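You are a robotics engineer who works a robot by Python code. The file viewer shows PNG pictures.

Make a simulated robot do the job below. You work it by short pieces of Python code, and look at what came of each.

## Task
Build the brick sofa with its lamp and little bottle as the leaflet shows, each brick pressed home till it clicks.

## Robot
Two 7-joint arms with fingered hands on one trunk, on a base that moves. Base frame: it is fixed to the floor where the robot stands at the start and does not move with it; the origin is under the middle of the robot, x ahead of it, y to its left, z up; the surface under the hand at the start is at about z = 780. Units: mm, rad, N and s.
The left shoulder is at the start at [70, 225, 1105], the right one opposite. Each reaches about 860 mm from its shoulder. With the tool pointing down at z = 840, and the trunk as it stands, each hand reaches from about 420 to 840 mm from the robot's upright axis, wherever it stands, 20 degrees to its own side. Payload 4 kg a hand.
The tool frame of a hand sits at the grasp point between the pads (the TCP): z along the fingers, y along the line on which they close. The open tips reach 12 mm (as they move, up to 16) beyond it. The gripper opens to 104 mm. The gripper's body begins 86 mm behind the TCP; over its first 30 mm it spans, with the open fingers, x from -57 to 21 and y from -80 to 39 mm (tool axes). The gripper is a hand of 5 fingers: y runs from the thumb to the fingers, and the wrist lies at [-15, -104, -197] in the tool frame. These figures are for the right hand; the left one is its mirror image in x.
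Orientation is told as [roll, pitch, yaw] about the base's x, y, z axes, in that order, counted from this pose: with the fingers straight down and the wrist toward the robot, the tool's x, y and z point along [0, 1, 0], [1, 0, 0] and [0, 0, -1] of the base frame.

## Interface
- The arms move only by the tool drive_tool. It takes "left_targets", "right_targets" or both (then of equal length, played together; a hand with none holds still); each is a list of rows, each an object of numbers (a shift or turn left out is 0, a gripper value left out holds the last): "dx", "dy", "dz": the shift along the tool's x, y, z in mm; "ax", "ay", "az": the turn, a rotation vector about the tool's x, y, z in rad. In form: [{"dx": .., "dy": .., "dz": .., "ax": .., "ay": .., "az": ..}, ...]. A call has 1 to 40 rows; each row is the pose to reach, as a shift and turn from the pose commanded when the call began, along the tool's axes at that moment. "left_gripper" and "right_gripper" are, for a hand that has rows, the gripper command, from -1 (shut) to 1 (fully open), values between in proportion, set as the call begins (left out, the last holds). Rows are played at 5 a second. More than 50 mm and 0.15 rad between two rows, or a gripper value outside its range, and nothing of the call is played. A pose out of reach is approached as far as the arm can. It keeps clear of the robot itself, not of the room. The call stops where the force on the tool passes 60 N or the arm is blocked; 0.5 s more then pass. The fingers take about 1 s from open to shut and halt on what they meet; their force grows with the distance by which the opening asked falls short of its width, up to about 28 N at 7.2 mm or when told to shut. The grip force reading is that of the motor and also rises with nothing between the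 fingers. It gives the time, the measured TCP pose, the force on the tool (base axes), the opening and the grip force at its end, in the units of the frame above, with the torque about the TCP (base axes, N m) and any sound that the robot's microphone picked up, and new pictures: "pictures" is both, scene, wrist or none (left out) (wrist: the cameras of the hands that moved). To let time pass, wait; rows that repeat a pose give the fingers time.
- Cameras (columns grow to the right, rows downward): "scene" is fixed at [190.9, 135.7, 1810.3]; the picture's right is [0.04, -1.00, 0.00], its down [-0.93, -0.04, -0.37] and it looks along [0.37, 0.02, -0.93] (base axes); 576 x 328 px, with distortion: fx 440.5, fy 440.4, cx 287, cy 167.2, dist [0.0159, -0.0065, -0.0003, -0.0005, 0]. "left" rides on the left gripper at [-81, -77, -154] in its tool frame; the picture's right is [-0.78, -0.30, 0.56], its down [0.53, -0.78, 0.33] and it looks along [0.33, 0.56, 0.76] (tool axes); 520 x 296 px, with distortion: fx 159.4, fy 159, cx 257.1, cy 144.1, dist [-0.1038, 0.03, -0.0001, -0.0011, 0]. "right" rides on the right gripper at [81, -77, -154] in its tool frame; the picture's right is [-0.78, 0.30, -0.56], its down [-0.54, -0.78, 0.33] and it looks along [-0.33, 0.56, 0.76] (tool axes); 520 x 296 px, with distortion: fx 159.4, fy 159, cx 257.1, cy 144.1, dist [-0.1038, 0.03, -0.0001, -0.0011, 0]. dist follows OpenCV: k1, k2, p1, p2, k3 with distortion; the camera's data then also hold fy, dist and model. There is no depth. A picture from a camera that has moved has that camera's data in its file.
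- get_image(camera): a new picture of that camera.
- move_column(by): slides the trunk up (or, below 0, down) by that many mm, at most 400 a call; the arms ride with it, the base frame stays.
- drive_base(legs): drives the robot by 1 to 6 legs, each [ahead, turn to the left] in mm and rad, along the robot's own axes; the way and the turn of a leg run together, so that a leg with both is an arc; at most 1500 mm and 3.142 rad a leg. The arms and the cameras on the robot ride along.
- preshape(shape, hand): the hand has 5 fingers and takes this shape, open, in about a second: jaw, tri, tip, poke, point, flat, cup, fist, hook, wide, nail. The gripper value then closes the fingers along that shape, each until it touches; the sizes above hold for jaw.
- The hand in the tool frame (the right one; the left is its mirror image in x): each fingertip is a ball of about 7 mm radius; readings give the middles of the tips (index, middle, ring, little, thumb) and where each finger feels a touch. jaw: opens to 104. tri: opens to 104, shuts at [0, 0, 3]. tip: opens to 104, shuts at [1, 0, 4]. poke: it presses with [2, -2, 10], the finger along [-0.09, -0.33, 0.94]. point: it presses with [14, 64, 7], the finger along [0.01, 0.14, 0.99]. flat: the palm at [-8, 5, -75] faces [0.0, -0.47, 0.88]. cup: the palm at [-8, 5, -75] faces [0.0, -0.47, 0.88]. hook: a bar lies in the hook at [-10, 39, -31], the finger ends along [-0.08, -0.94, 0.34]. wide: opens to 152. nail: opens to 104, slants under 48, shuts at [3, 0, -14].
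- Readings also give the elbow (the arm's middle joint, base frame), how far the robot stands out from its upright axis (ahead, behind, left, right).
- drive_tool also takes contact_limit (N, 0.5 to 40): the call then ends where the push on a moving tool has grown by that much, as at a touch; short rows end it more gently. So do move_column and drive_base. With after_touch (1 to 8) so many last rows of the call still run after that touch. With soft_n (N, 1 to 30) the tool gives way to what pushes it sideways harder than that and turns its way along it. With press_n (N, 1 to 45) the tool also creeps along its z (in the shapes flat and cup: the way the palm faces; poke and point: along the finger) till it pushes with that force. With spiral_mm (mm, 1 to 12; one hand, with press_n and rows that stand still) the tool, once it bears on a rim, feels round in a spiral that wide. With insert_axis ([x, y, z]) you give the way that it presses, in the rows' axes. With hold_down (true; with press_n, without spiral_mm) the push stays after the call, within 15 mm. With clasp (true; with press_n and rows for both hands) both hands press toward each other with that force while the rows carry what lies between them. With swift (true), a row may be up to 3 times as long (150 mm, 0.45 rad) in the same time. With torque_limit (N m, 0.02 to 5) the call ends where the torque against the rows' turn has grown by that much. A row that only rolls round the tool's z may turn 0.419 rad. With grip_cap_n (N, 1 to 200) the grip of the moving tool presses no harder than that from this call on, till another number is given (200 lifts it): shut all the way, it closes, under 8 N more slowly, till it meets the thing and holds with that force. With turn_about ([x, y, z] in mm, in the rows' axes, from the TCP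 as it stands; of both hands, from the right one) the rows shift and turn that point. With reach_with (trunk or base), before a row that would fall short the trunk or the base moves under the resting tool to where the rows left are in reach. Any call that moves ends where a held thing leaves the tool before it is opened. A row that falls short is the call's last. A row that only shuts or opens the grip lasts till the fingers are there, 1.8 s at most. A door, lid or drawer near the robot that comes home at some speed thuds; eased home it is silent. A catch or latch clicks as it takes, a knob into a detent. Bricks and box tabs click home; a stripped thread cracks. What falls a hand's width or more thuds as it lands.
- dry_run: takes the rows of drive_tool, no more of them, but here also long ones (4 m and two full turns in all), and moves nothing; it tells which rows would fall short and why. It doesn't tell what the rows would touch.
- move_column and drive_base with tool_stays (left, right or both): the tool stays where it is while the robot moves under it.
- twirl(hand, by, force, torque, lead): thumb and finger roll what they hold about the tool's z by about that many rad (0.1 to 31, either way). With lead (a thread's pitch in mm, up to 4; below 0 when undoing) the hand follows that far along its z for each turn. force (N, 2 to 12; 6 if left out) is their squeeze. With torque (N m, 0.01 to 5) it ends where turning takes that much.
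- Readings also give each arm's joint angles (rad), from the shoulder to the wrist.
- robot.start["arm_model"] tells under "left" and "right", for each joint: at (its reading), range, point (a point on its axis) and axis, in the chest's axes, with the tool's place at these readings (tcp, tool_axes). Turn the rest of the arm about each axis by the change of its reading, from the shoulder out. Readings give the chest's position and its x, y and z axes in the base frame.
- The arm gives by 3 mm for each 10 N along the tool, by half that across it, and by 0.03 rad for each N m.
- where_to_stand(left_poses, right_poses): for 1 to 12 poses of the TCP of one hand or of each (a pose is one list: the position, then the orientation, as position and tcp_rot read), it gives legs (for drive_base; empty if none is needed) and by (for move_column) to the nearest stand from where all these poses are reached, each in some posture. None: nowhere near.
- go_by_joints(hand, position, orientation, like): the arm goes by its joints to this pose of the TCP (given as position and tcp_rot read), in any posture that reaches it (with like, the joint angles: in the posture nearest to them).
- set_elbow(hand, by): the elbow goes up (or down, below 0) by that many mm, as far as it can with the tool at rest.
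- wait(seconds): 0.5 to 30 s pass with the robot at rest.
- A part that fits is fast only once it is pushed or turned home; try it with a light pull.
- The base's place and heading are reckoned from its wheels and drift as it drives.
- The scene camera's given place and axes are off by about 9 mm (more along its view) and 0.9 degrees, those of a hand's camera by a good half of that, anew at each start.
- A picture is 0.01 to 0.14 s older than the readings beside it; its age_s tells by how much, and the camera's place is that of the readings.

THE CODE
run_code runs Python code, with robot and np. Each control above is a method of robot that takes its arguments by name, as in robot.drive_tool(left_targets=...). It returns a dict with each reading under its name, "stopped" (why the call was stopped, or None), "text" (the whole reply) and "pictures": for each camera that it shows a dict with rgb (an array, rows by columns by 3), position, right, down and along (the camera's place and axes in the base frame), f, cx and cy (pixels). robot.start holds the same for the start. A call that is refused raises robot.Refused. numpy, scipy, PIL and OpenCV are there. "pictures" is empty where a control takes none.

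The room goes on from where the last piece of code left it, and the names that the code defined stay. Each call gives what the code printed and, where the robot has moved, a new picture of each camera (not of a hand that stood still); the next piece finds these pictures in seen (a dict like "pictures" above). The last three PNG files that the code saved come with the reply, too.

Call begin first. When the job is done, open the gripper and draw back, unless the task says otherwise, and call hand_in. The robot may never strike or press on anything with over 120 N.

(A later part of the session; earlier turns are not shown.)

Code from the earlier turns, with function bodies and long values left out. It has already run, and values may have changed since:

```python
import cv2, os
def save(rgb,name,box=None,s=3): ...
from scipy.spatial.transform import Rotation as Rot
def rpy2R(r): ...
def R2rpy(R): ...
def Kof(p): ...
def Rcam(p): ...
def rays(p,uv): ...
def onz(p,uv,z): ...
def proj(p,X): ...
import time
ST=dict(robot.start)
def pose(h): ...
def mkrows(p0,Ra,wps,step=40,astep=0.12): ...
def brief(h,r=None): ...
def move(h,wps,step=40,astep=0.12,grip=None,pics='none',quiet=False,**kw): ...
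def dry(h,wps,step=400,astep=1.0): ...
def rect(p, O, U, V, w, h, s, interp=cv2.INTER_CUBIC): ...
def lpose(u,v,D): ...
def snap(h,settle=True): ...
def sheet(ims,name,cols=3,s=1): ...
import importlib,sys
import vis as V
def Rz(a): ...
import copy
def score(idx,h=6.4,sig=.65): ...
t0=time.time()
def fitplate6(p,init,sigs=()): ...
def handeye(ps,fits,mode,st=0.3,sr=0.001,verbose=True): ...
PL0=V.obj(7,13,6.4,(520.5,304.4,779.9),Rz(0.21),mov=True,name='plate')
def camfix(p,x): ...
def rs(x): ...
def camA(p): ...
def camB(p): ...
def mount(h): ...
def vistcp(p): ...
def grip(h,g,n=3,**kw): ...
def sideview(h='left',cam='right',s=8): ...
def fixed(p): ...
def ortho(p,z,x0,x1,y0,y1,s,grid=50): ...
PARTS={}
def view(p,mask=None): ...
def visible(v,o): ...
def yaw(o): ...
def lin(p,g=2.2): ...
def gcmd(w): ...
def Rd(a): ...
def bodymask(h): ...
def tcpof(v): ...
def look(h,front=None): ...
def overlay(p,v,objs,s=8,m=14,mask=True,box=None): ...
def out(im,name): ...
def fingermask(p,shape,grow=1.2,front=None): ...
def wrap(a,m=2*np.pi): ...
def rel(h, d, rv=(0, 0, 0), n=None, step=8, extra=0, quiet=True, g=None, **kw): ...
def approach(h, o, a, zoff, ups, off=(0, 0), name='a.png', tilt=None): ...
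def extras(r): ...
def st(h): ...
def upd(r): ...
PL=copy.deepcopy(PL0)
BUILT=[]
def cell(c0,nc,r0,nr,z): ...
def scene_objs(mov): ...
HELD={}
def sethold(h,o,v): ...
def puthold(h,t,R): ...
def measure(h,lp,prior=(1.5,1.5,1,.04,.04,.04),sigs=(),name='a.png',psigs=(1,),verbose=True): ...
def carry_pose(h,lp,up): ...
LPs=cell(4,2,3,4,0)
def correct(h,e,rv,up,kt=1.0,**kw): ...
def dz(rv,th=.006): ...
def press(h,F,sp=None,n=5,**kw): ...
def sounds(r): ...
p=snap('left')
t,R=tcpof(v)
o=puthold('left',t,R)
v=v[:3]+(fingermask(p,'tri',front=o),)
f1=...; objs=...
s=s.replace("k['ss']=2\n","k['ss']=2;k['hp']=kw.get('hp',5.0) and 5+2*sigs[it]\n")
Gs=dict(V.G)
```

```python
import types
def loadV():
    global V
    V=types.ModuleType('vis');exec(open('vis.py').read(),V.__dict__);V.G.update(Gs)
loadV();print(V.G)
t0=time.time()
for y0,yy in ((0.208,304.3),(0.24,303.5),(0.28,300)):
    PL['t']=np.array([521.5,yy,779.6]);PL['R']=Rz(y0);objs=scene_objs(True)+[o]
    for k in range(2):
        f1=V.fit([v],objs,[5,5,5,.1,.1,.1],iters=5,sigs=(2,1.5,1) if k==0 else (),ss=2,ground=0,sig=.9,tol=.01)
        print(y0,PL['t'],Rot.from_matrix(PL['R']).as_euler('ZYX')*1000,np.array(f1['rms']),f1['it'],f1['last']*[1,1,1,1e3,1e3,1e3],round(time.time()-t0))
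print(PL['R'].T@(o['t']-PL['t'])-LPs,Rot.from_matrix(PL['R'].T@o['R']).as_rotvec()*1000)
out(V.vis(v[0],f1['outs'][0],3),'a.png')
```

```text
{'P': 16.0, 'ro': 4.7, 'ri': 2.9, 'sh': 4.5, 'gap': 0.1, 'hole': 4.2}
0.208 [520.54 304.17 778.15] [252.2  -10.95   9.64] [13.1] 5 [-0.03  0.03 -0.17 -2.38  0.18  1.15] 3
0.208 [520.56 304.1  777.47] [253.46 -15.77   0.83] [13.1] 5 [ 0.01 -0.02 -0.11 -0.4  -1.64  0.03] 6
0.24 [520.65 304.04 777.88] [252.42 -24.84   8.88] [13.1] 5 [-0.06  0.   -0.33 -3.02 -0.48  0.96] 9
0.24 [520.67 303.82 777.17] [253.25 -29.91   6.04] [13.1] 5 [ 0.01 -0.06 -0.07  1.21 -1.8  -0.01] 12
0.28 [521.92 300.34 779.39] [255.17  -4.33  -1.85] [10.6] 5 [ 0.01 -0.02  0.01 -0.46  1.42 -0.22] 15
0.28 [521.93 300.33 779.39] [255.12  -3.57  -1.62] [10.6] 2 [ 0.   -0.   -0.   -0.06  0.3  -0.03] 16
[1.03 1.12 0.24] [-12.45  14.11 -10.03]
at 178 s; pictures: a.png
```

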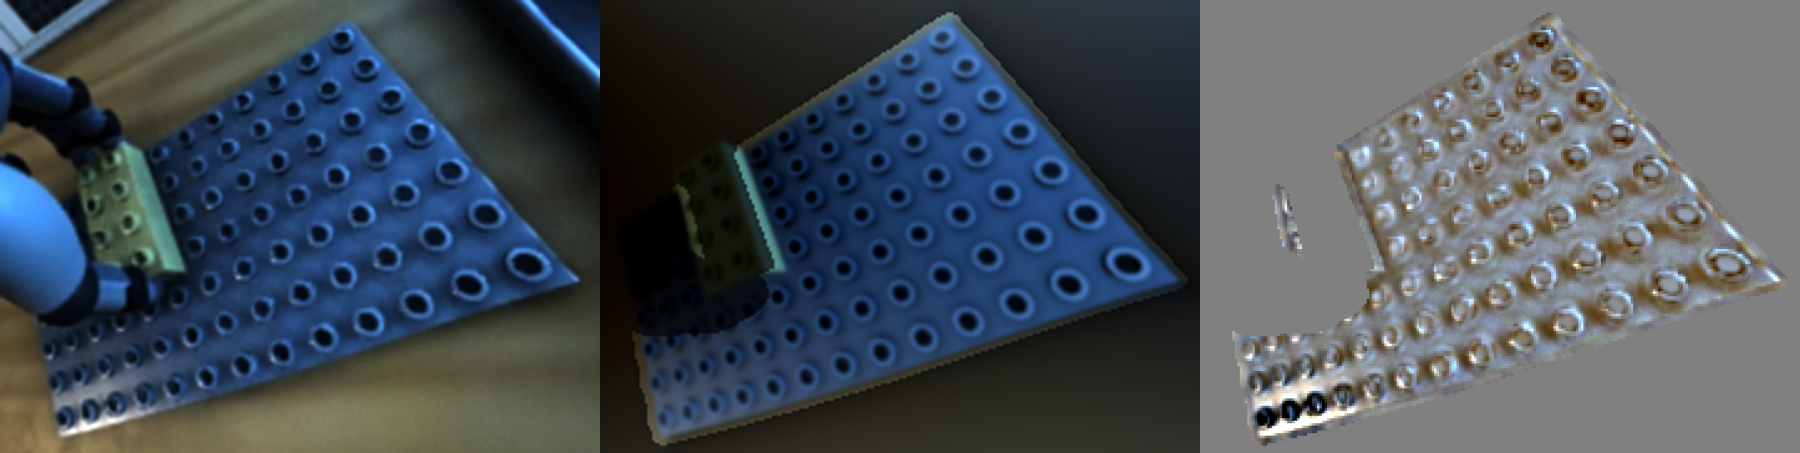

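```python
s=open('vis.py').read()
s=s.replace("def feats(r,objs,tc,ground):\n    L,I,N,X=r['L'],r['I'],r['N'],r['X'];","def feats(r,objs,tc,ground,simple=False):\n    L,I,N,X=r['L'],r['I'],r['N'],r['X']\n    if simple: L=np.where(L==9,8,np.where((L==7)|(L==6),0,L))\n    ")
s=s.replace("        if o['mov']:\n            top=","        if o['mov'] and not simple:\n            top=")
s=s.replace("jac=True,hp=5.0):","jac=True,hp=5.0,simple=False):").replace("feats(r,objs,tc,ground);","feats(r,objs,tc,ground,simple);")
s=s.replace("k['ss']=2;","k['ss']=2;k['simple']=True;")
open('vis.py','w').write(s);loadV()
for y0,yy in ((0.208,304.3),(0.24,303.5),(0.28,296)):
    PL['t']=np.array([521.5,yy,779.6]);PL['R']=Rz(y0);objs=scene_objs(True)+[o]
    f1=V.fit([v],objs,[5,5,2,0,0,.1],iters=10,sigs=(2.5,2,1.5,1,1),ss=2,ground=0,sig=.9,tol=.02)
    print(y0,PL['t'],Rot.from_matrix(PL['R']).as_euler('ZYX')*1000,np.array(f1['rms']),f1['it'])
for i in range(8):
    r=rel('left',(0,0,-2.5),n=1,extra=2);print(ST['left_position'],ST['left_tcp_rot'],ST['left_contact_force'],ST['left_torque'],sounds(r))
    if ST['left_contact_force'][2]>34 or sounds(r): break
st('left')
```

```text
0.208 [520.52 303.92 776.56] [253.89   0.     0.  ] [13.1] 10
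0.24 [521.16 302.09 776.21] [253.53   0.     0.  ] [13.1] 10
0.28 [521.91 300.33 779.42] [255.05   0.     0.  ] [10.6] 9
[549.7, 332.9, 802.5] [0.036, 0.008, 0.282] [-1.1, -0.1, 19.5] [-0.08, 0.3, 0.02] {}
[548.7, 333.2, 801.7] [0.038, 0.006, 0.282] [-1.1, 0.9, 20.8] [-0.06, 0.21, 0.02] {}
[548.9, 332.3, 801.4] [0.036, 0.001, 0.282] [-3.1, 0.0, 23.4] [-0.04, 0.18, 0.03] {}
[550.3, 334.2, 801.3] [0.038, -0.002, 0.283] [-3.6, 1.5, 28.3] [-0.02, 0.14, 0.04] {'heard': 'click'}
left [550.3, 334.2, 801.3] [0.038, -0.002, 0.283] F [-3.42, 0.65, 28.34] T [-0.02, 0.14, 0.04] w 38.8 g 27.7 tips [[-10.3, 19.7, 4.9], [9.7, 22.4, 4.1], [2.4, -44.8, 3.5]] touch [[-9.5, 19.5, 4.8], [10.8, 19.8, 9.3], None, None, [1.8, -43.4, -0.1]]
at 181 s; pictures: scene
```

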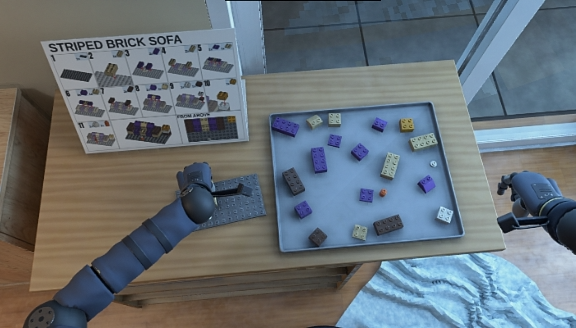

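```python
def unload(h,to=3.):
    for i in range(6):
        F=ST[h+'_contact_force'][2]
        if F<to+1.2: break
        r=rel(h,(0,0,min(8,(F-to)/2.2)),n=2,extra=1)
        if sounds(r): print('unload',sounds(r))
    print('unloaded',ST[h+'_position'],ST[h+'_contact_force'],ST[h+'_torque'])
def ringsearch(v,others=(),rng=6,dyaw=.08):
    p,Rc,tc,mask=v;s=2.;W,H=280,180
    u,w=np.meshgrid((np.arange(int(W*s))+.5)/s-W/2,(np.arange(int(H*s))+.5)/s-H/2)
    X=np.stack([w,u,np.full_like(u,6.4+V.G['sh'])],-1)@PL['R'].T+PL['t']
    m=V.cproj(p,(X-tc)@Rc).astype(np.float32)
    g=np.log(np.asarray(p['rgb'],np.float32).mean(2)+8);bad=mask.copy()
    if len(others):
        for o in others:
            hull=cv2.convexHull(np.round(V.cproj(p,(V.corners(o,1)-tc)@Rc)).astype(np.int32));b=np.zeros(bad.shape,np.uint8);cv2.fillConvexPoly(b,hull,1);bad|=b>0
    im=cv2.remap(g,m[...,0],m[...,1],cv2.INTER_CUBIC);ok=cv2.remap((~bad).astype(np.float32),m[...,0],m[...,1],cv2.INTER_LINEAR)>.9
    k=np.arange(-10,11)/s;rr=np.hypot(*np.meshgrid(k,k));a=(rr<2.4).astype(np.float32);b=((rr>3.1)&(rr<4.6)).astype(np.float32)
    resp=cv2.filter2D(im,-1,b/b.sum()-a/a.sum())*(cv2.erode(ok.astype(np.uint8),np.ones((15,15),np.uint8))>0)
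    S=np.array([[(r-3)*16,(c-6)*16] for r in range(7) for c in range(13)],float);best=(-1e9,)
    d=np.arange(-rng,rng+.1,.5);DX,DY=np.meshgrid(d,d,indexing='ij')
    for a in np.arange(-dyaw,dyaw+1e-6,.005):
        Q=S@Rz(a)[:2,:2].T
        sc=resp[((Q[:,0]+DX[...,None]+H/2)*s).astype(int).clip(0,resp.shape[0]-1),((Q[:,1]+DY[...,None]+W/2)*s).astype(int).clip(0,resp.shape[1]-1)].sum(-1)
        i=np.unravel_index(sc.argmax(),sc.shape)
        if sc[i]>best[0]: best=(sc[i],DX[i],DY[i],a)
    PL['t']=PL['t']+PL['R']@[best[1],best[2],0];PL['R']=PL['R']@Rz(best[3]);return best
def fitplate(v,held=()):
    PL['t'][2]=PL0['t'][2];PL['R']=Rz(yaw(PL))
    b=ringsearch(v,scene_objs(True)[1:]+list(held))
    for o in held:o['mov']=False
    objs=scene_objs(True)+list(held)
    f=V.fit([v],objs,[3,3,1.5,0,0,.03],iters=5,ss=2,ground=0,sig=.9,tol=.03);scene_objs(False);f['ring']=b
    return f
for y0,yy in ((0.208,304.3),(0.28,296)):
    PL['t']=np.array([521.5,yy,779.6]);PL['R']=Rz(y0);f=fitplate(v,[o]);print(np.array(f['ring']),PL['t'],yaw(PL),f['rms'],f['it'])
unload('left');r=grip('left',gcmd(100),6);print(sounds(r));st('left')
r=rel('left',(0,0,40),step=8,contact_limit=6);st('left')
BUILT.append((o,LPs));del HELD['left']
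v,p=look('left');f=fitplate(v);print(np.array(f['ring']),PL['t'],yaw(PL),f['rms'],f['it'])
out(overlay(p,v,scene_objs(False),s=5,m=4),'a.png')
```

```text
[66.69 -0.5  -4.    0.05] [521.9  300.32 779.44] 0.25507221204800934 [np.float64(10.6)] 3
[67.07  1.5   4.   -0.02] [521.91 300.32 779.44] 0.2550222255807574 [np.float64(10.6)] 3
unloaded [549.0, 334.3, 802.3] [0.0, -0.2, 3.8] [-0.01, -0.12, 0.03]
{}
left [549.1, 333.6, 799.9] [0.038, 0.012, 0.281] F [-0.07, -0.16, 0.56] T [0.02, 0.0, 0.0] w 100.2 g 0.0 tips [[-8.4, 55.1, 4.5], [8.7, 57.6, 4.2], [-0.5, -57.8, 2.2]] touch None
left [548.6, 334.1, 839.5] [0.038, 0.012, 0.282] F None T [0.01, 0.0, 0.0] w 100.2 g 0.0 tips [[-8.4, 55.1, 4.5], [8.7, 57.6, 4.2], [-0.5, -57.8, 2.2]] touch None
[49.92  0.    0.5   0.  ] [521.81 300.93 779.58] 0.25363982547120995 [np.float64(9.2)] 2
at 189 s; pictures: scene, right, left, a.png
```

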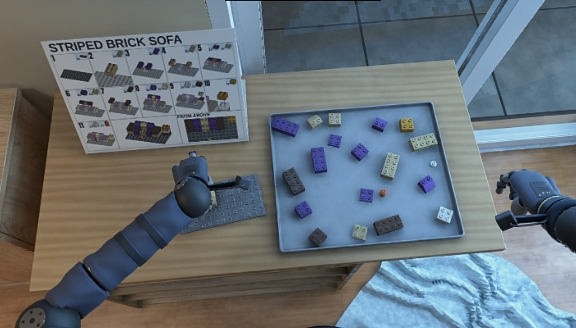

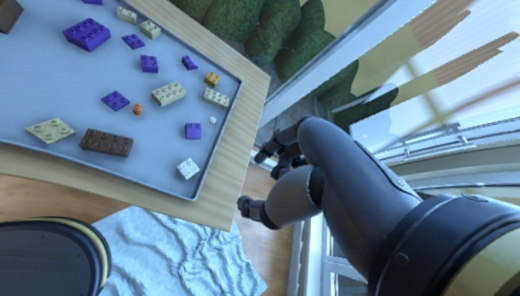

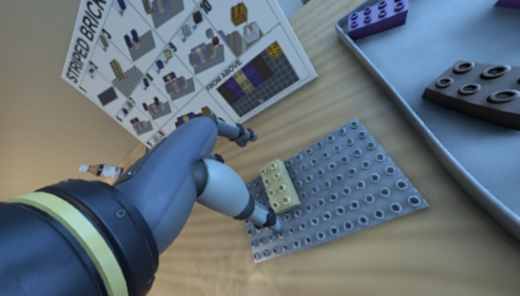

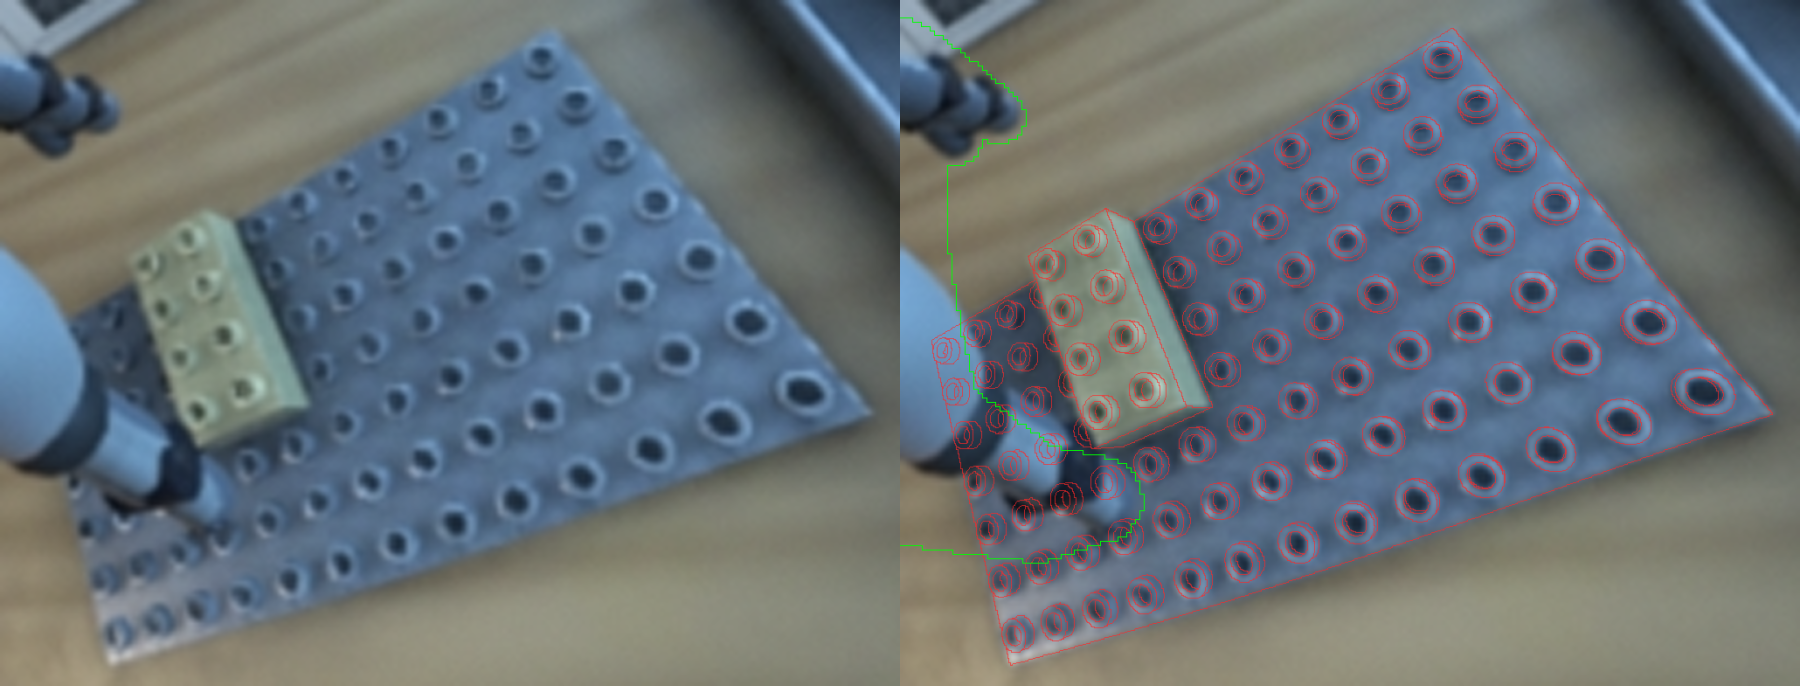

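```python
def checkpart(v,k,prior=(2,2,2,.05,.05,.05)):
    objs=scene_objs(False);i=[j for j,x in enumerate(objs) if x['name']==k][0];o=copy.deepcopy(objs[i]);o['mov']=True;ref=objs[i];objs=objs[:i]+[o]+objs[i+1:]
    f=V.fit([v],objs,prior,iters=10,ss=3,sig=.85,margin=2)
    print(' check',k,PL['R'].T@(o['t']-ref['t']),(Rot.from_matrix(ref['R'].T@o['R']).as_rotvec()*1000).round(0),np.array(f['rms']),'sd',f['sd'][:3])
checkpart(v,'T24a');checkpart(v,'T24a',(2,2,0,0,0,.05))
r=move('left',[(PL['t']+PL['R']@[24,24,48],Rd(yaw(PL)))],step=10)
v,p=look('left');f=fitplate(v);print(PL['t'],yaw(PL));checkpart(v,'T24a');checkpart(v,'T24a',(2,2,0,0,0,.05))
def hover(h,k,a=0,w=82,zoff=17.2,up=35,via=900,shape=None):
    o=PARTS[k];Rt=Rd(yaw(o)+a);p0,R0_=pose(h)
    if p0[2]<via-25: move(h,[([p0[0],p0[1],via-10],R0_)],step=25,quiet=True)
    if shape and ST[h+'_shape']!=shape: upd(robot.preshape(shape=shape,hand=h))
    r=move(h,[([o['t'][0],o['t'][1],via],Rt)],step=35,astep=.1,grip=gcmd(w),quiet=True)
    r=move(h,[(o['t']+[0,0,zoff+up],Rt)],step=20)
    return o
o=hover('left','P24b');approach('left',o,0,17.2,[14,0,None])
```

```text
check T24a [ 0.25 -0.17  0.45] [-2.  1.  4.] [9.7] sd [0.12 0.29 0.52]
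 check T24a [0.53 0.41 0.  ] [0. 0. 1.] [9.5] sd [0.06 0.08 0.  ]
left p=[538.  331.2 825.5] rot=[0.005, 0.002, 0.258] F=[0.8, 0.5, -0.3] w=100.2 g=0.1 stop=None
[520.22 300.87 778.95] 0.2512668733910814
 check T24a [ 0.26 -0.06  0.04] [-7.  8.  2.] [9.8] sd [0.14 0.25 0.45]
 check T24a [0.56 0.31 0.  ] [ 0.  0. -1.] [9.6] sd [0.06 0.06 0.  ]
left p=[638.8  56.5 834.4] rot=[-0.004, -0.004, 0.175] F=[-0.1, -0.7, 0.1] w=83.1 g=0.0 stop=None
 part [640.55  57.48 782.6 ] 0.161 [7.9] move [  2.31   0.57 -20.65] [  3.27   4.61 -13.67]
 part [640.01  57.19 782.6 ] 0.167 [8.4] move [ -0.36  -1.25 -12.88] [-5.43 -3.94  6.77]
 part [639.02  58.2  782.6 ] 0.161 [6.4] move [ 1.26  0.16 -1.31] [-0.51 -3.12  1.45]
at 199 s; pictures: scene, left, a.png
```

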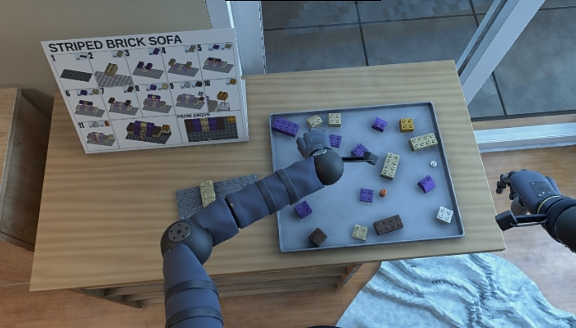

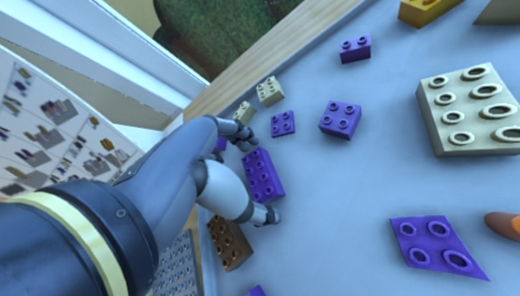

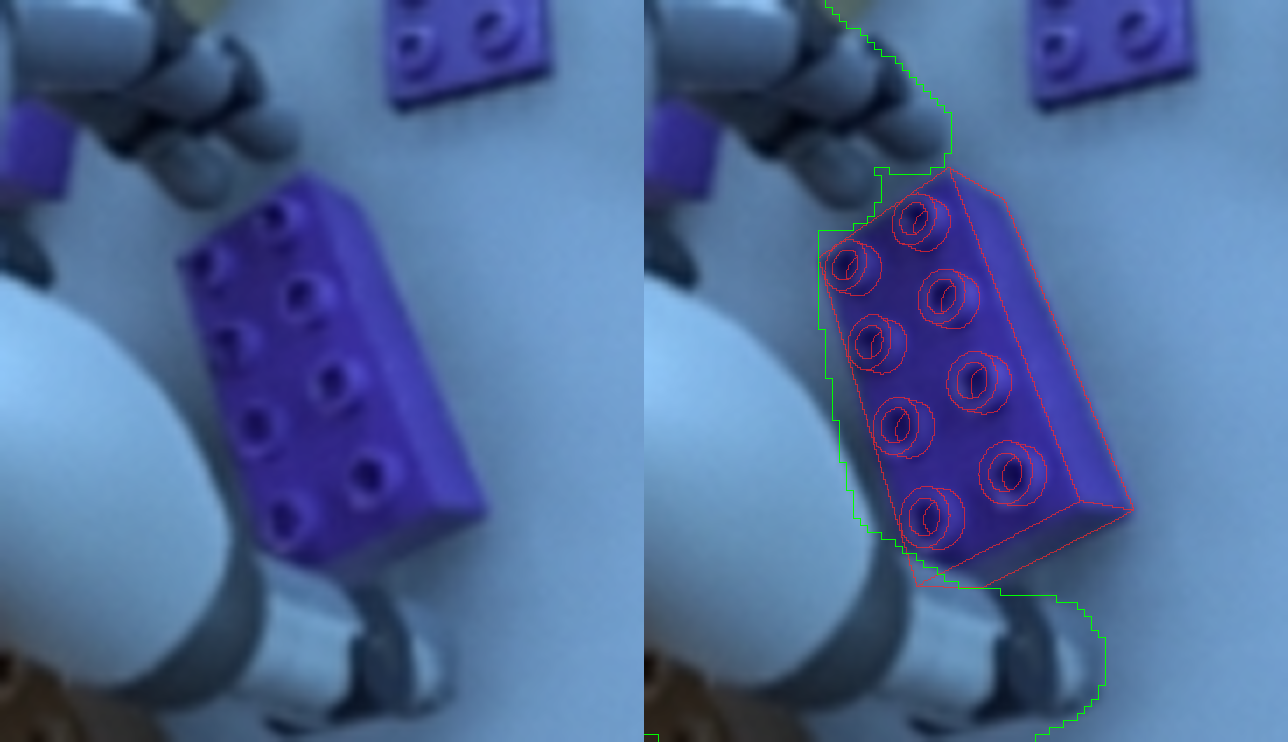

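```python
grip('left',gcmd(68),4);st('left')
grip('left',gcmd(61),4);st('left')
grip('left',gcmd(55),5);upd(robot.wait(seconds=.7));st('left')
```

```text
left [638.1, 58.4, 801.7] [0.001, 0.003, 0.16] F [-0.09, 0.14, 0.07] T [0.01, 0.04, 0.01] w 69.3 g 0.1 tips [[-9.1, 40.9, 4.3], [9.0, 41.1, 4.7], [-0.1, -41.8, 3.3]] touch None
left [639.2, 57.6, 803.4] [0.001, 0.002, 0.16] F [0.57, 0.27, 1.87] T [0.01, 0.0, 0.0] w 59.8 g 0.7 tips [[-9.7, 37.8, 4.4], [8.9, 38.4, 4.4], [0.6, -36.7, 2.7]] touch None
left [640.0, 58.5, 803.5] [-0.002, 0.0, 0.159] F [2.24, 0.06, 4.84] T [-0.05, -0.07, 0.0] w 55.8 g 2.7 tips [[-8.8, 36.0, 3.4], [8.4, 36.5, 3.5], [-0.7, -35.7, 2.3]] touch None
at 204 s; pictures: scene, left
```

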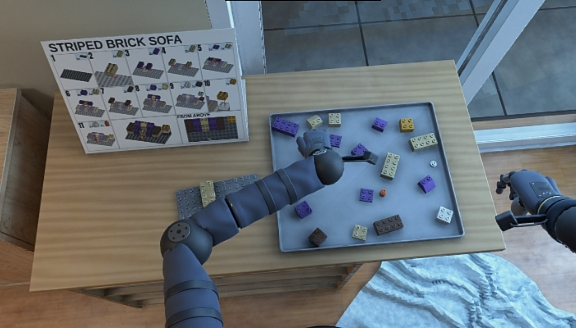

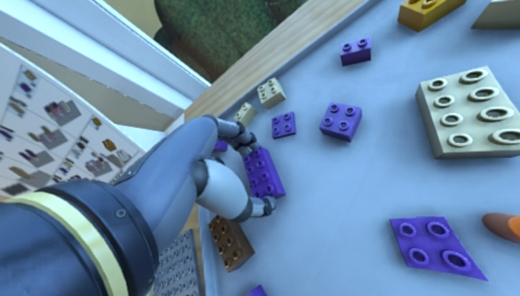

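```python
for w in (49,43):
    grip('left',gcmd(w),5);upd(robot.wait(seconds=.7));st('left')
```

```text
left [639.4, 57.7, 801.8] [0.0, 0.0, 0.159] F [1.33, 0.3, 4.09] T [0.0, -0.08, 0.0] w 52.1 g 11.5 tips [[-8.5, 32.8, 3.7], [7.7, 32.6, 3.7], [0.4, -34.7, 2.8]] touch None
left [639.5, 57.9, 800.5] [0.0, 0.002, 0.159] F [0.73, 0.01, 2.46] T [0.04, -0.09, 0.06] w 46.3 g 13.1 tips [[-8.6, 33.4, 3.7], [7.7, 32.6, 3.7], [0.4, -34.7, 2.8]] touch None
at 209 s; pictures: scene, left
```

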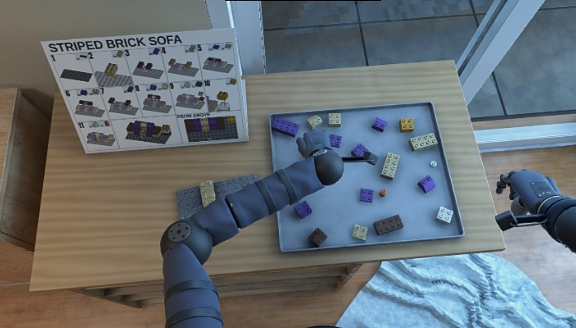

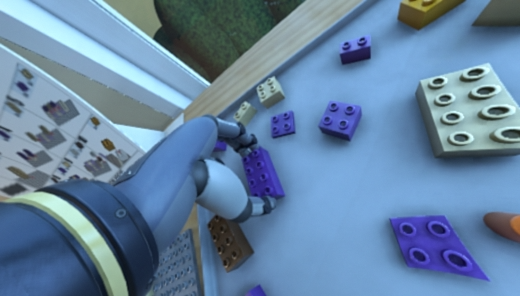

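```python
r=grip('left',-1,5);print(sounds(r));upd(robot.wait(seconds=1));st('left')
v,p=look('left',o);f=V.fit([v],[o],[5,5,1,.05,.05,.1],iters=12,sigs=(1.5,1),ss=3,ground=0,sig=.85)
sethold('left',o,v);print(o['t'],Rot.from_matrix(o['R']).as_euler('ZYX'),f['rms'],'in tool',HELD['left'][1])
out(overlay(p,v,[o],m=22,s=7),'a.png')
```

```text
{}
left [638.3, 58.1, 800.3] [0.0, 0.002, 0.159] F [0.33, 0.13, 1.09] T [-0.02, -0.06, 0.01] w 43.0 g 27.9 tips [[-9.8, 32.1, 4.0], [7.6, 32.8, 3.3], [0.4, -34.7, 2.8]] touch None
[638.74  58.57 783.25] [0.15 0.03 0.01] [np.float64(6.2)] in tool [ 0.35  0.6  17.14]
at 211 s; pictures: scene, left, a.png
```

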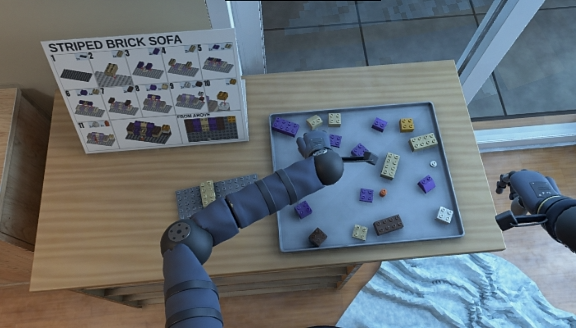

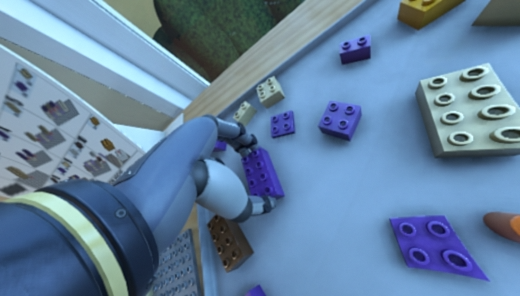

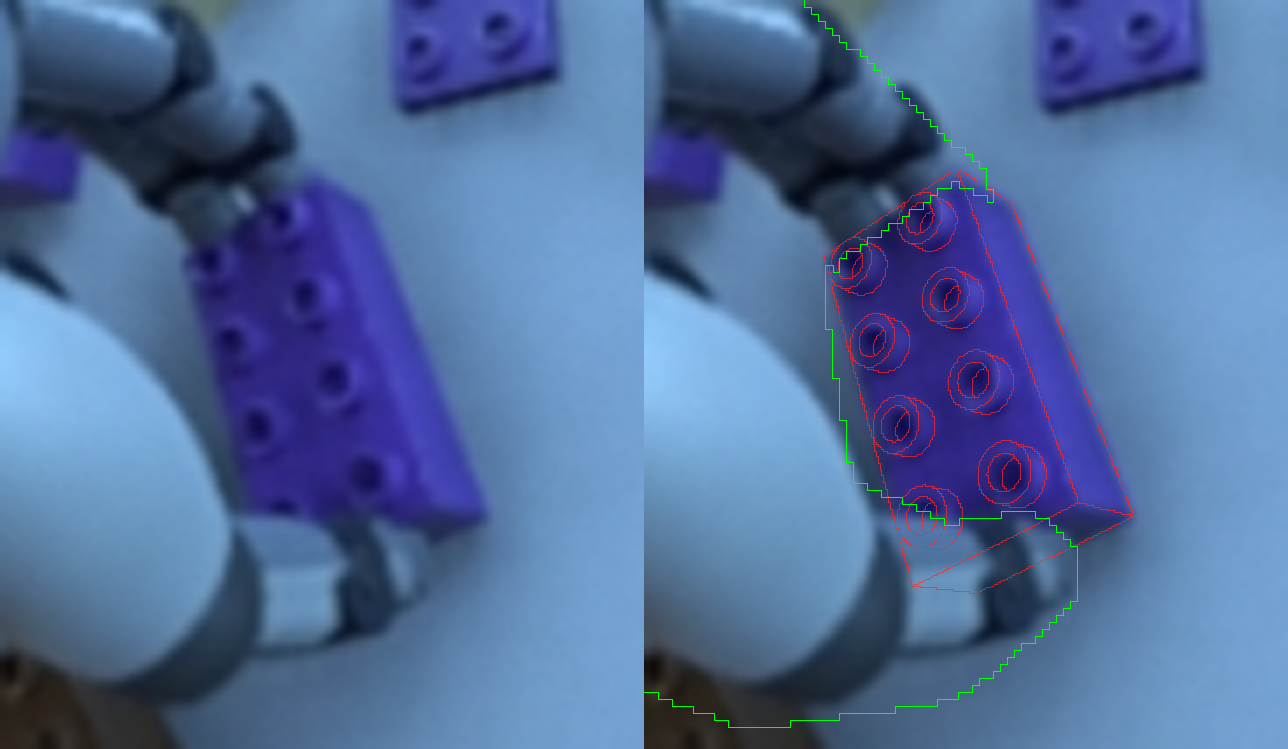

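```python
r=rel('left',(0,0,20),step=5);print(r['text'][:700])
def inhand(h,prior=(2,2,2,.06,.06,.06),sigs=(1,),name='a.png'):
    p=snap(h);v=view(lin(p));t,R=tcpof(v);o=puthold(h,t,R);o['mov']=True
    v=v[:3]+(fingermask(p,ST[h+'_shape'],front=o),)
    f=V.fit([v],[o],prior,iters=12,sigs=sigs,ss=3,sig=.85,margin=2);sethold(h,o,v)
    print(' inhand',HELD[h][1],'world tilt',(Rot.from_matrix(o['R']).as_euler('ZYX')*1000).round(0),np.array(f['rms']))
    if name: out(overlay(p,v,[o],m=22,s=7),name)
inhand('left');st('left')
```

```text
clock: 212.5
left_position: [639.4, 56.8, 820.9]
left_tcp_rot: [0.001, 0.004, 0.158]
left_contact_force: [0.6, -0.6, 0.2]
left_torque: [0.03, 0.0, -0.02]
left_width: 42.5
left_grip_force: 27.8
left_shape: tri
left_fingertips: [[-9.8, 32.1, 4.0], [7.6, 32.8, 3.3], [24.5, -3.8, -65.3], [37.0, -4.0, -70.0], [0.6, -33.0, 3.3]]
left_touch: [[-9.1, 31.0, 3.7], [6.8, 31.4, 5.7], -, -, [-0.6, -32.2, 2.8]]
left_joint angles: [1.211, 0.349, -1.389, 1.449, 0.618, -1.375, 1.285]
left_elbow: [366.9, 321.5, 1024.9]
right_position: [474.9, -298.9, 976.4]
right_tcp_rot: [0.003, -0.001, 0.001]
right_contact_force: [0.3, -0.8, -0.2]
right_torque: [0.0, 0.0, -0.02]
right_width: 39.9
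right_grip_force: 0.1
right
 inhand [ 0.26  0.75 17.46] world tilt [145.  35.  -2.] [7.7]
left [639.5, 56.6, 820.8] [0.001, 0.004, 0.158] F [-0.04, -0.32, -0.36] T [0.03, 0.01, -0.01] w 42.5 g 28.0 tips [[-9.8, 32.1, 4.0], [7.6, 32.8, 3.3], [0.6, -33.0, 3.3]] touch [[-9.0, 31.2, 4.5], [7.0, 31.5, 5.8], None, None, [0.2, -32.0, 3.4]]
at 213 s; pictures: scene, left, a.png
```

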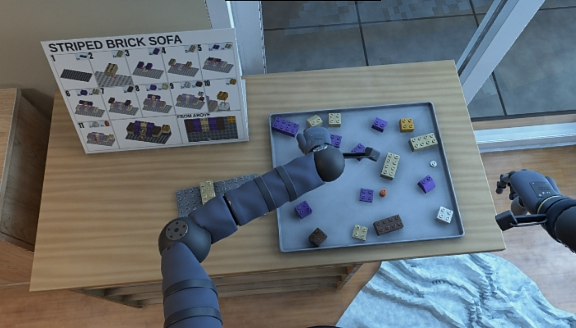

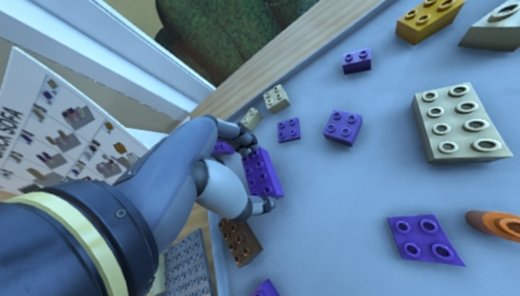

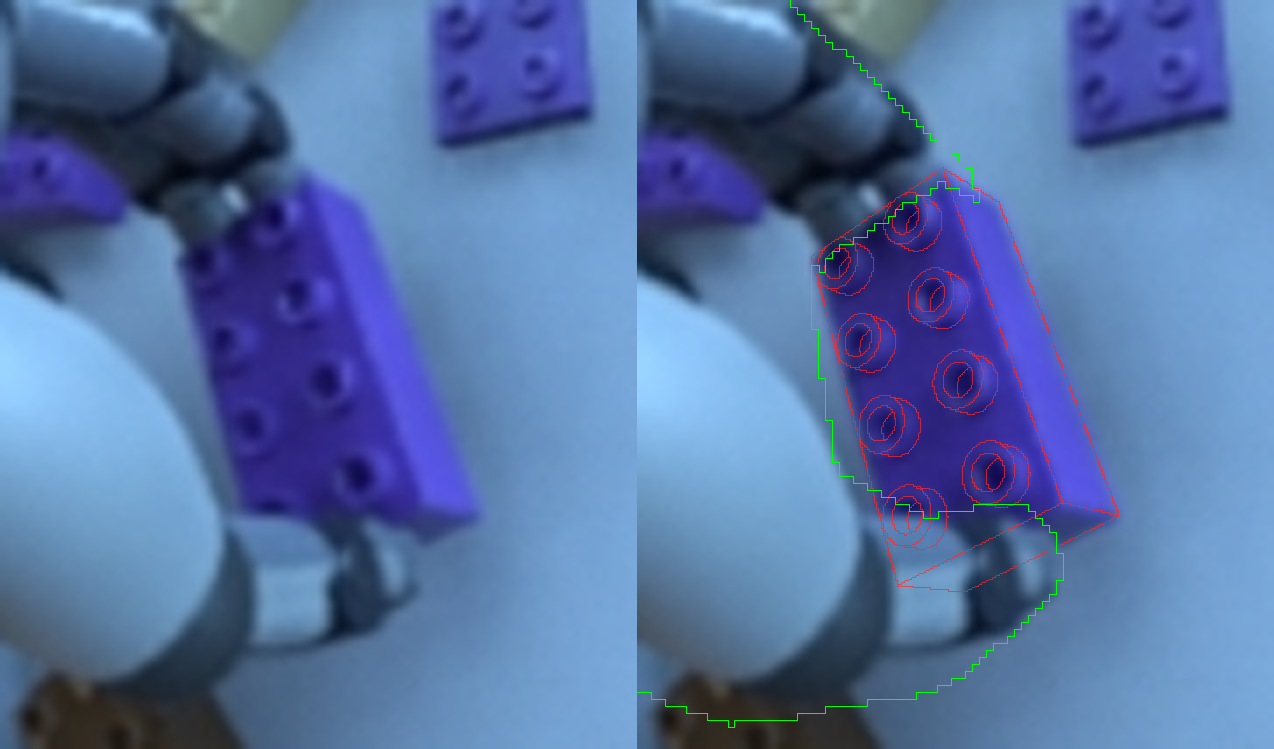

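```python
def measure(h,lp,prior=(1.5,1.5,1,.04,.04,.04),sigs=(),name='a.png',verbose=True):
    p=snap(h);v=view(lin(p));t,R=tcpof(v);o=puthold(h,t,R)
    v=v[:3]+(fingermask(p,ST[h+'_shape'],front=o),)
    f1=fitplate(v,[o])
    objs=scene_objs(False)+[o];o['mov']=True
    f2=V.fit([v],objs,prior,iters=8+len(sigs),sigs=sigs,ss=3,sig=.85,margin=2)
    sethold(h,o,v)
    e=PL['R'].T@(o['t']-PL['t'])-lp;rv=Rot.from_matrix(PL['R'].T@o['R']).as_rotvec()
    if o['nx']==1: 
        zz=PL['R'].T@o['R'][:,2];rv=np.cross([0,0,1],zz)
    if verbose: print(' pl',PL['t'].round(1),round(yaw(PL),3),np.array(f1['rms']+f2['rms']),'inh',HELD[h][1].round(1),'ERR',e,'rot',(rv*1000).round(0),'F',np.round(ST[h+'_mean force'],1))
    if name: out(overlay(p,v,objs,s=7,box=V.roi(p,v[1],v[2],[o],26)),name)
    global LASTV;LASTV=(v,p)
    return e,rv
def carry(h,lp,side=(0,0),up=32,via=895):
    p0,R0_=pose(h)
    if p0[2]<via-25: move(h,[([p0[0],p0[1],via-10],R0_)],step=15,quiet=True)
    t1,R1=carry_pose(h,lp+np.r_[side,0],up)
    move(h,[([t1[0],t1[1],max(via,t1[2]+25)],R1)],step=25,astep=.08,quiet=True)
    move(h,[(t1,R1)],step=15,quiet=True)
    return measure(h,lp,prior=(2,2,1.5,.06,.06,.06),sigs=(1,))
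def descend(h,lp,e,rv,plan,tol=.45,tries=3):
    for (sx,sy,up) in plan:
        r=correct(h,e-[sx,sy,0],dz(rv,.005),up,contact_limit=4);e,rv=measure(h,lp)
        if r['stopped']: return e,rv
    for i in range(tries):
        if np.abs(e[:2]-[sx,sy]).max()<tol and abs(rv[2])<.012: break
        up=max(5.0,min(up,e[2])-.5)
        r=correct(h,e-[sx,sy,0],dz(rv,.007),up,contact_limit=4);e,rv=measure(h,lp)
        if r['stopped']: break
    return e,rv
LPs=cell(6,2,3,4,0)
e,rv=carry('left',LPs,(0,-2.5))
e,rv=descend('left',LPs,e,rv,[(0,-2.5,26),(0,-2,13),(0,-.3,7)])
```

```text
pl [522.  301.7 778.9] 0.255 [8.1 6.2] inh [ 0.6  1.3 17.9] ERR [ 1.73 -3.3  30.64] rot [  6. -23.   3.] F [ 0.2  0.1 -0.2]
 pl [521.2 300.6 779.3] 0.255 [8.2 6.2] inh [ 0.7  1.5 18. ] ERR [-0.12 -1.3  25.81] rot [  3. -12.  -7.] F [ 0.   0.3 -0.1]
 pl [521.4 300.4 779.2] 0.255 [8.1 5.5] inh [ 0.6  1.1 17.6] ERR [-1.67 -1.94 14.87] rot [5. 6. 2.] F [-0.3 -0.1  0.1]
 pl [522.2 301.1 778.3] 0.256 [8.4 5.8] inh [ 0.5  1.2 17.8] ERR [0.54 0.27 7.06] rot [2. 6. 2.] F [-0.2 -0.1 -0.3]
 pl [522.1 301.1 778.3] 0.255 [8.3 5.8] inh [ 0.6  1.3 18. ] ERR [0.76 0.28 7.05] rot [1. 5. 0.] F [ 0.3  0.4 -0.1]
 pl [521.1 300.9 779.4] 0.255 [8.2 5.6] inh [ 0.5  1.1 17.6] ERR [-0.64 -0.56  6.01] rot [3. 9. 4.] F [ 0.4 -0.4  0.1]
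 pl [520.5 300.6 778.6] 0.255 [9.2 6. ] inh [ 0.5  1.1 17.5] ERR [0.78 0.18 6.01] rot [2. 7. 3.] F [ 0.1 -0.1 -0.2]
at 226 s; pictures: scene, left, a.png
```

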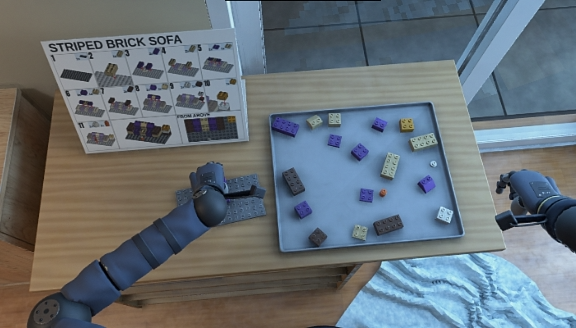

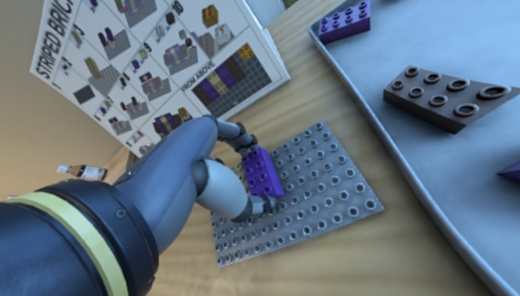

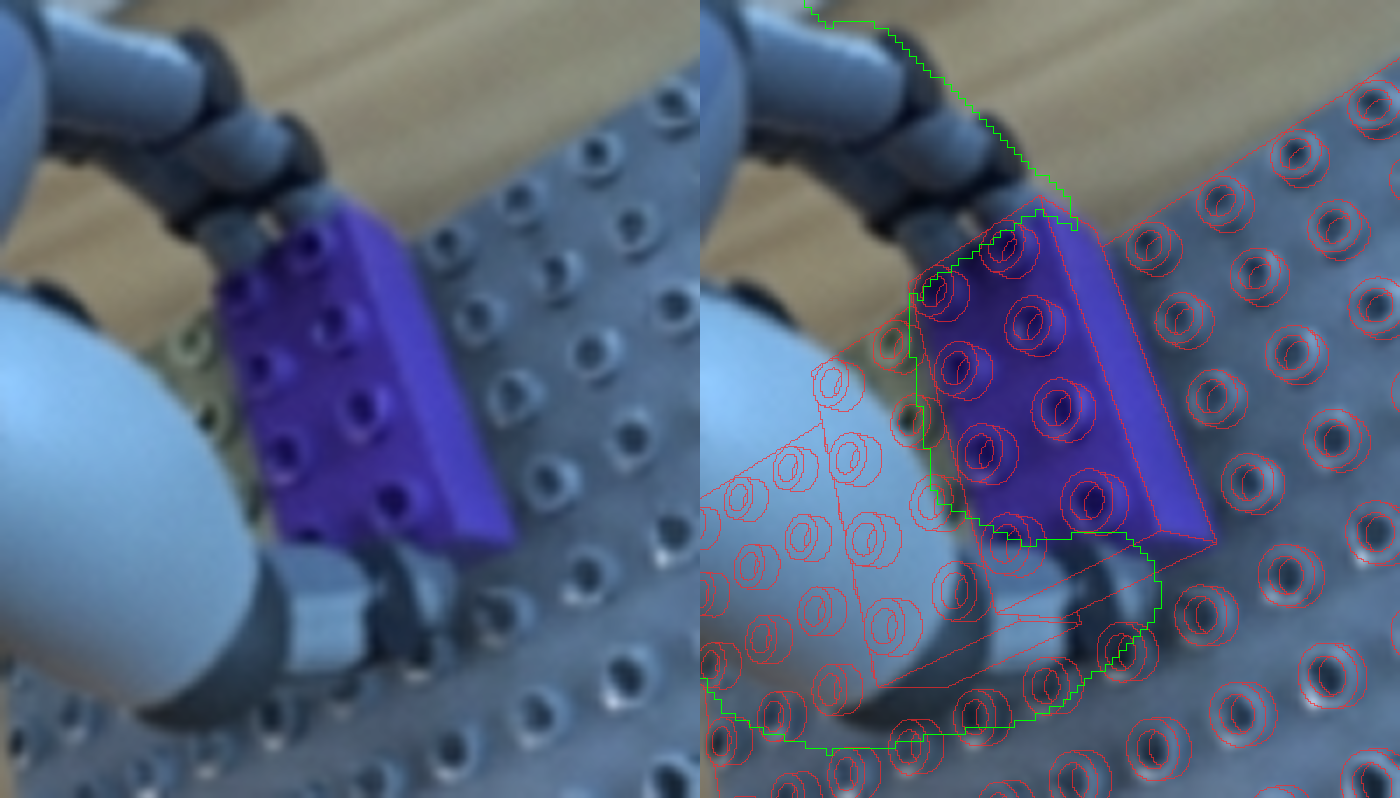

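```python
def touch(h,lp,e,F=4,maxn=6):
    r=rel(h,PL['R']@np.r_[-.5*e[:2],-max(e[2]-3.5,1)],step=1.5,extra=1)
    for i in range(maxn):
        if ST[h+'_contact_force'][2]>F-1: break
        r=rel(h,(0,0,-1.5),n=1,extra=1)
        if sounds(r): print(sounds(r))
    return measure(h,lp,prior=(2,2,1.5,.05,.05,.05))
e,rv=touch('left',LPs,e);st('left')
```

```text
pl [521.8 300.7 779. ] 0.253 [7.8 5.2] inh [ 0.5  0.9 16.8] ERR [-0.23 -1.15  4.69] rot [11.  4.  5.] F [-1.1  1.   5.2]
left [546.5, 296.3, 806.8] [-0.001, -0.017, 0.27] F [-1.1, 0.99, 5.2] T [0.1, -0.16, 0.04] w 42.6 g 27.9 tips [[-9.8, 32.1, 4.0], [7.6, 32.8, 3.3], [0.6, -33.0, 3.3]] touch [[-8.9, 31.2, 3.6], [6.4, 31.3, 6.7], None, None, [0.2, -31.8, 2.7]]
at 228 s; pictures: scene, a.png
```

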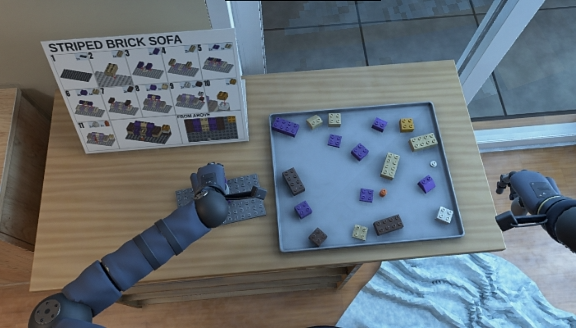

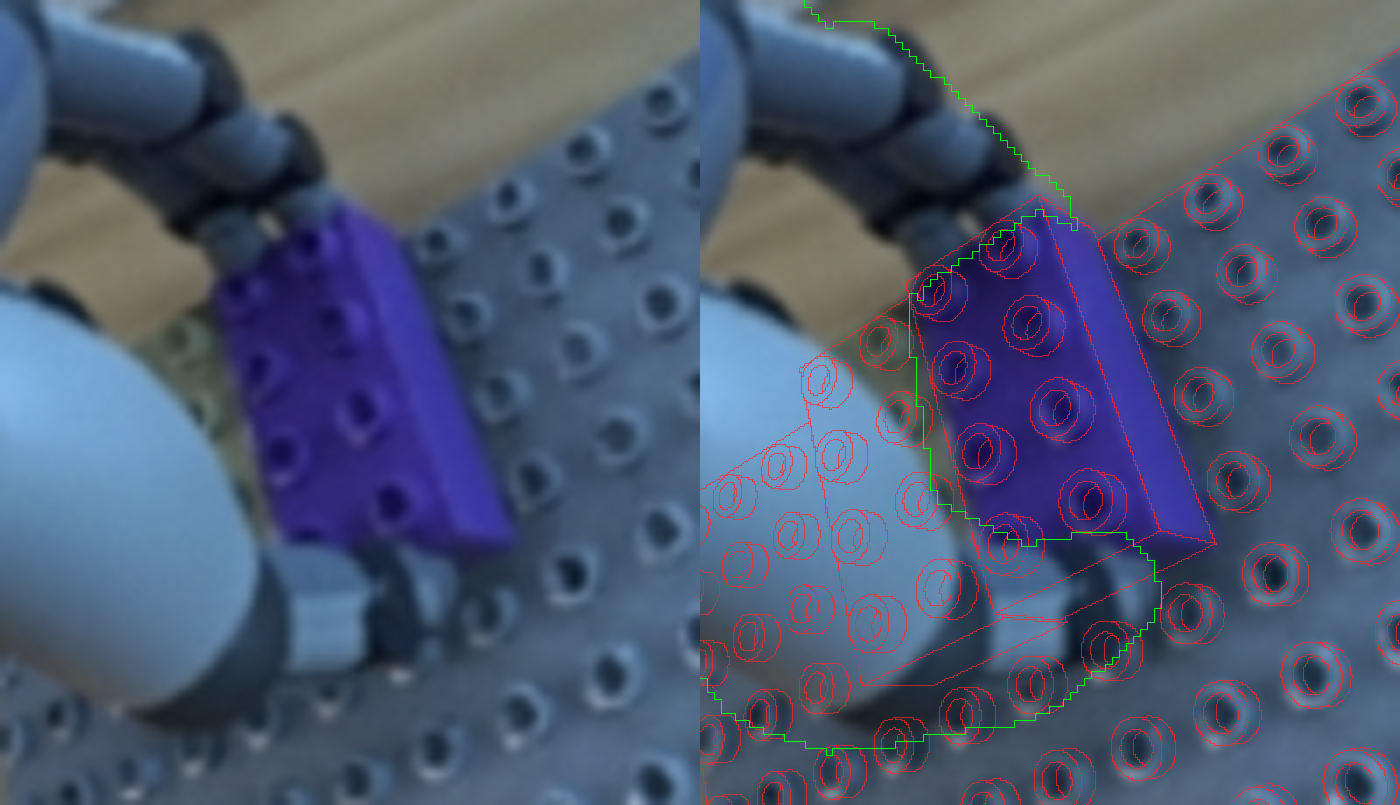

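```python
for i in range(3):
    r=rel('left',PL['R']@np.r_[-np.clip(e[:2],-1,1),0.3 if ST['left_mean force'][2]>4 else -.5],n=2,extra=1)
    e,rv=measure('left',LPs,prior=(2,2,1.5,.05,.05,.05))
    if e[2]<3.6 or np.abs(e[:2]).max()<.3: break
```

```text
pl [521.8 300.1 778.8] 0.252 [8.8 5.8] inh [ 0.4  1.2 17. ] ERR [ 0.16 -1.12  4.4 ] rot [ 9. -8.  1.] F [-0.6 -0.7  4.2]
 pl [521.8 300.2 778.9] 0.251 [7.8 5. ] inh [ 0.3  1.1 16.9] ERR [ 0.02 -1.21  4.49] rot [ 7. -7.  2.] F [-0.6 -1.2  3.8]
 pl [521.6 299.8 778.8] 0.255 [9.8 7.3] inh [ 0.5  1.3 17.9] ERR [ 0.33 -0.26  3.4 ] rot [17. -2.  8.] F [ 1.4 -1.6  4.8]
at 232 s; pictures: scene, a.png
```

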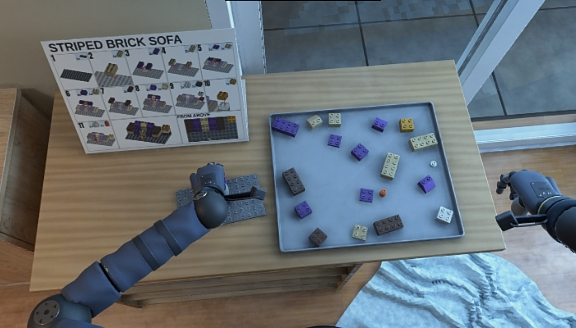

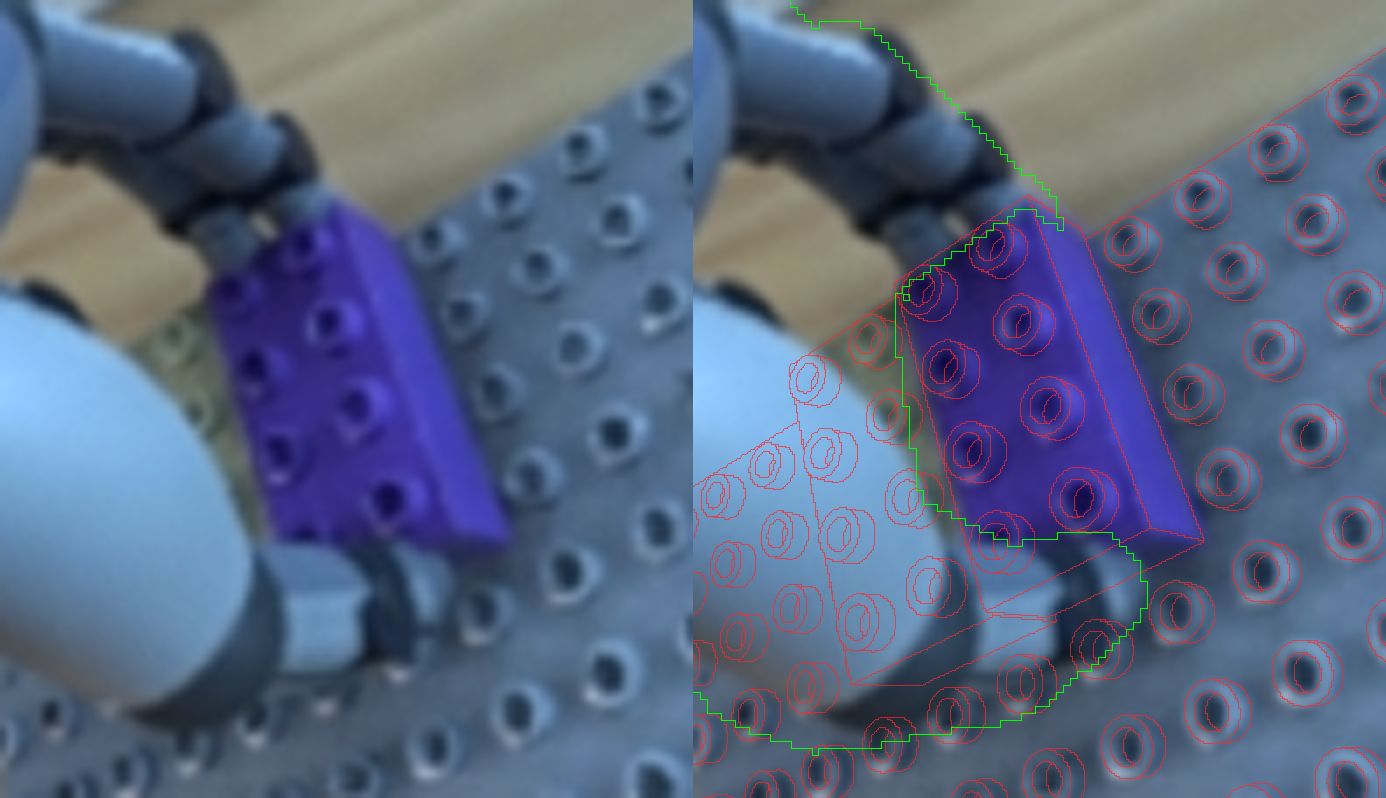

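```python
def push(h,Fmax=36,step=2.5,lat=True,maxn=16,after=0):
    heard=None;log=[]
    for i in range(maxn):
        F=np.array(ST.get(h+'_mean force') or ST[h+'_contact_force'])
        d=np.r_[np.clip(F[:2]*.2,-.6,.6)*lat,-step]
        r=rel(h,d,n=1,extra=2);F=ST.get(h+'_mean force') or ST[h+'_contact_force']
        log.append('%.1f/%.0f%s'%(ST[h+'_position'][2],F[2],'*' if r.get('heard') else ''))
        if r.get('heard'): heard=r['heard']
        if heard: 
            if after<=0: break
            after-=1
        if F[2]>Fmax or r['stopped']: break
    print('push z/F',' '.join(log),'heard:',heard,'F',F,'T',ST[h+'_torque']);return heard
hd=push('left',Fmax=13);e,rv=measure('left',LPs,prior=(2,2,1.5,.05,.05,.05))
```

```text
push z/F 806.3/8 806.1/12 807.6/16 heard: None F [-1.71, -1.08, 16.34] T [-0.01, 0.06, 0.02]
 pl [521.6 301.5 779.5] 0.253 [7.9 5.2] inh [ 0.3  0.6 16.3] ERR [ 0.05 -0.52  4.57] rot [21.  0.  8.] F [-2.4 -1.1 16.2]
at 234 s; pictures: scene, a.png
```

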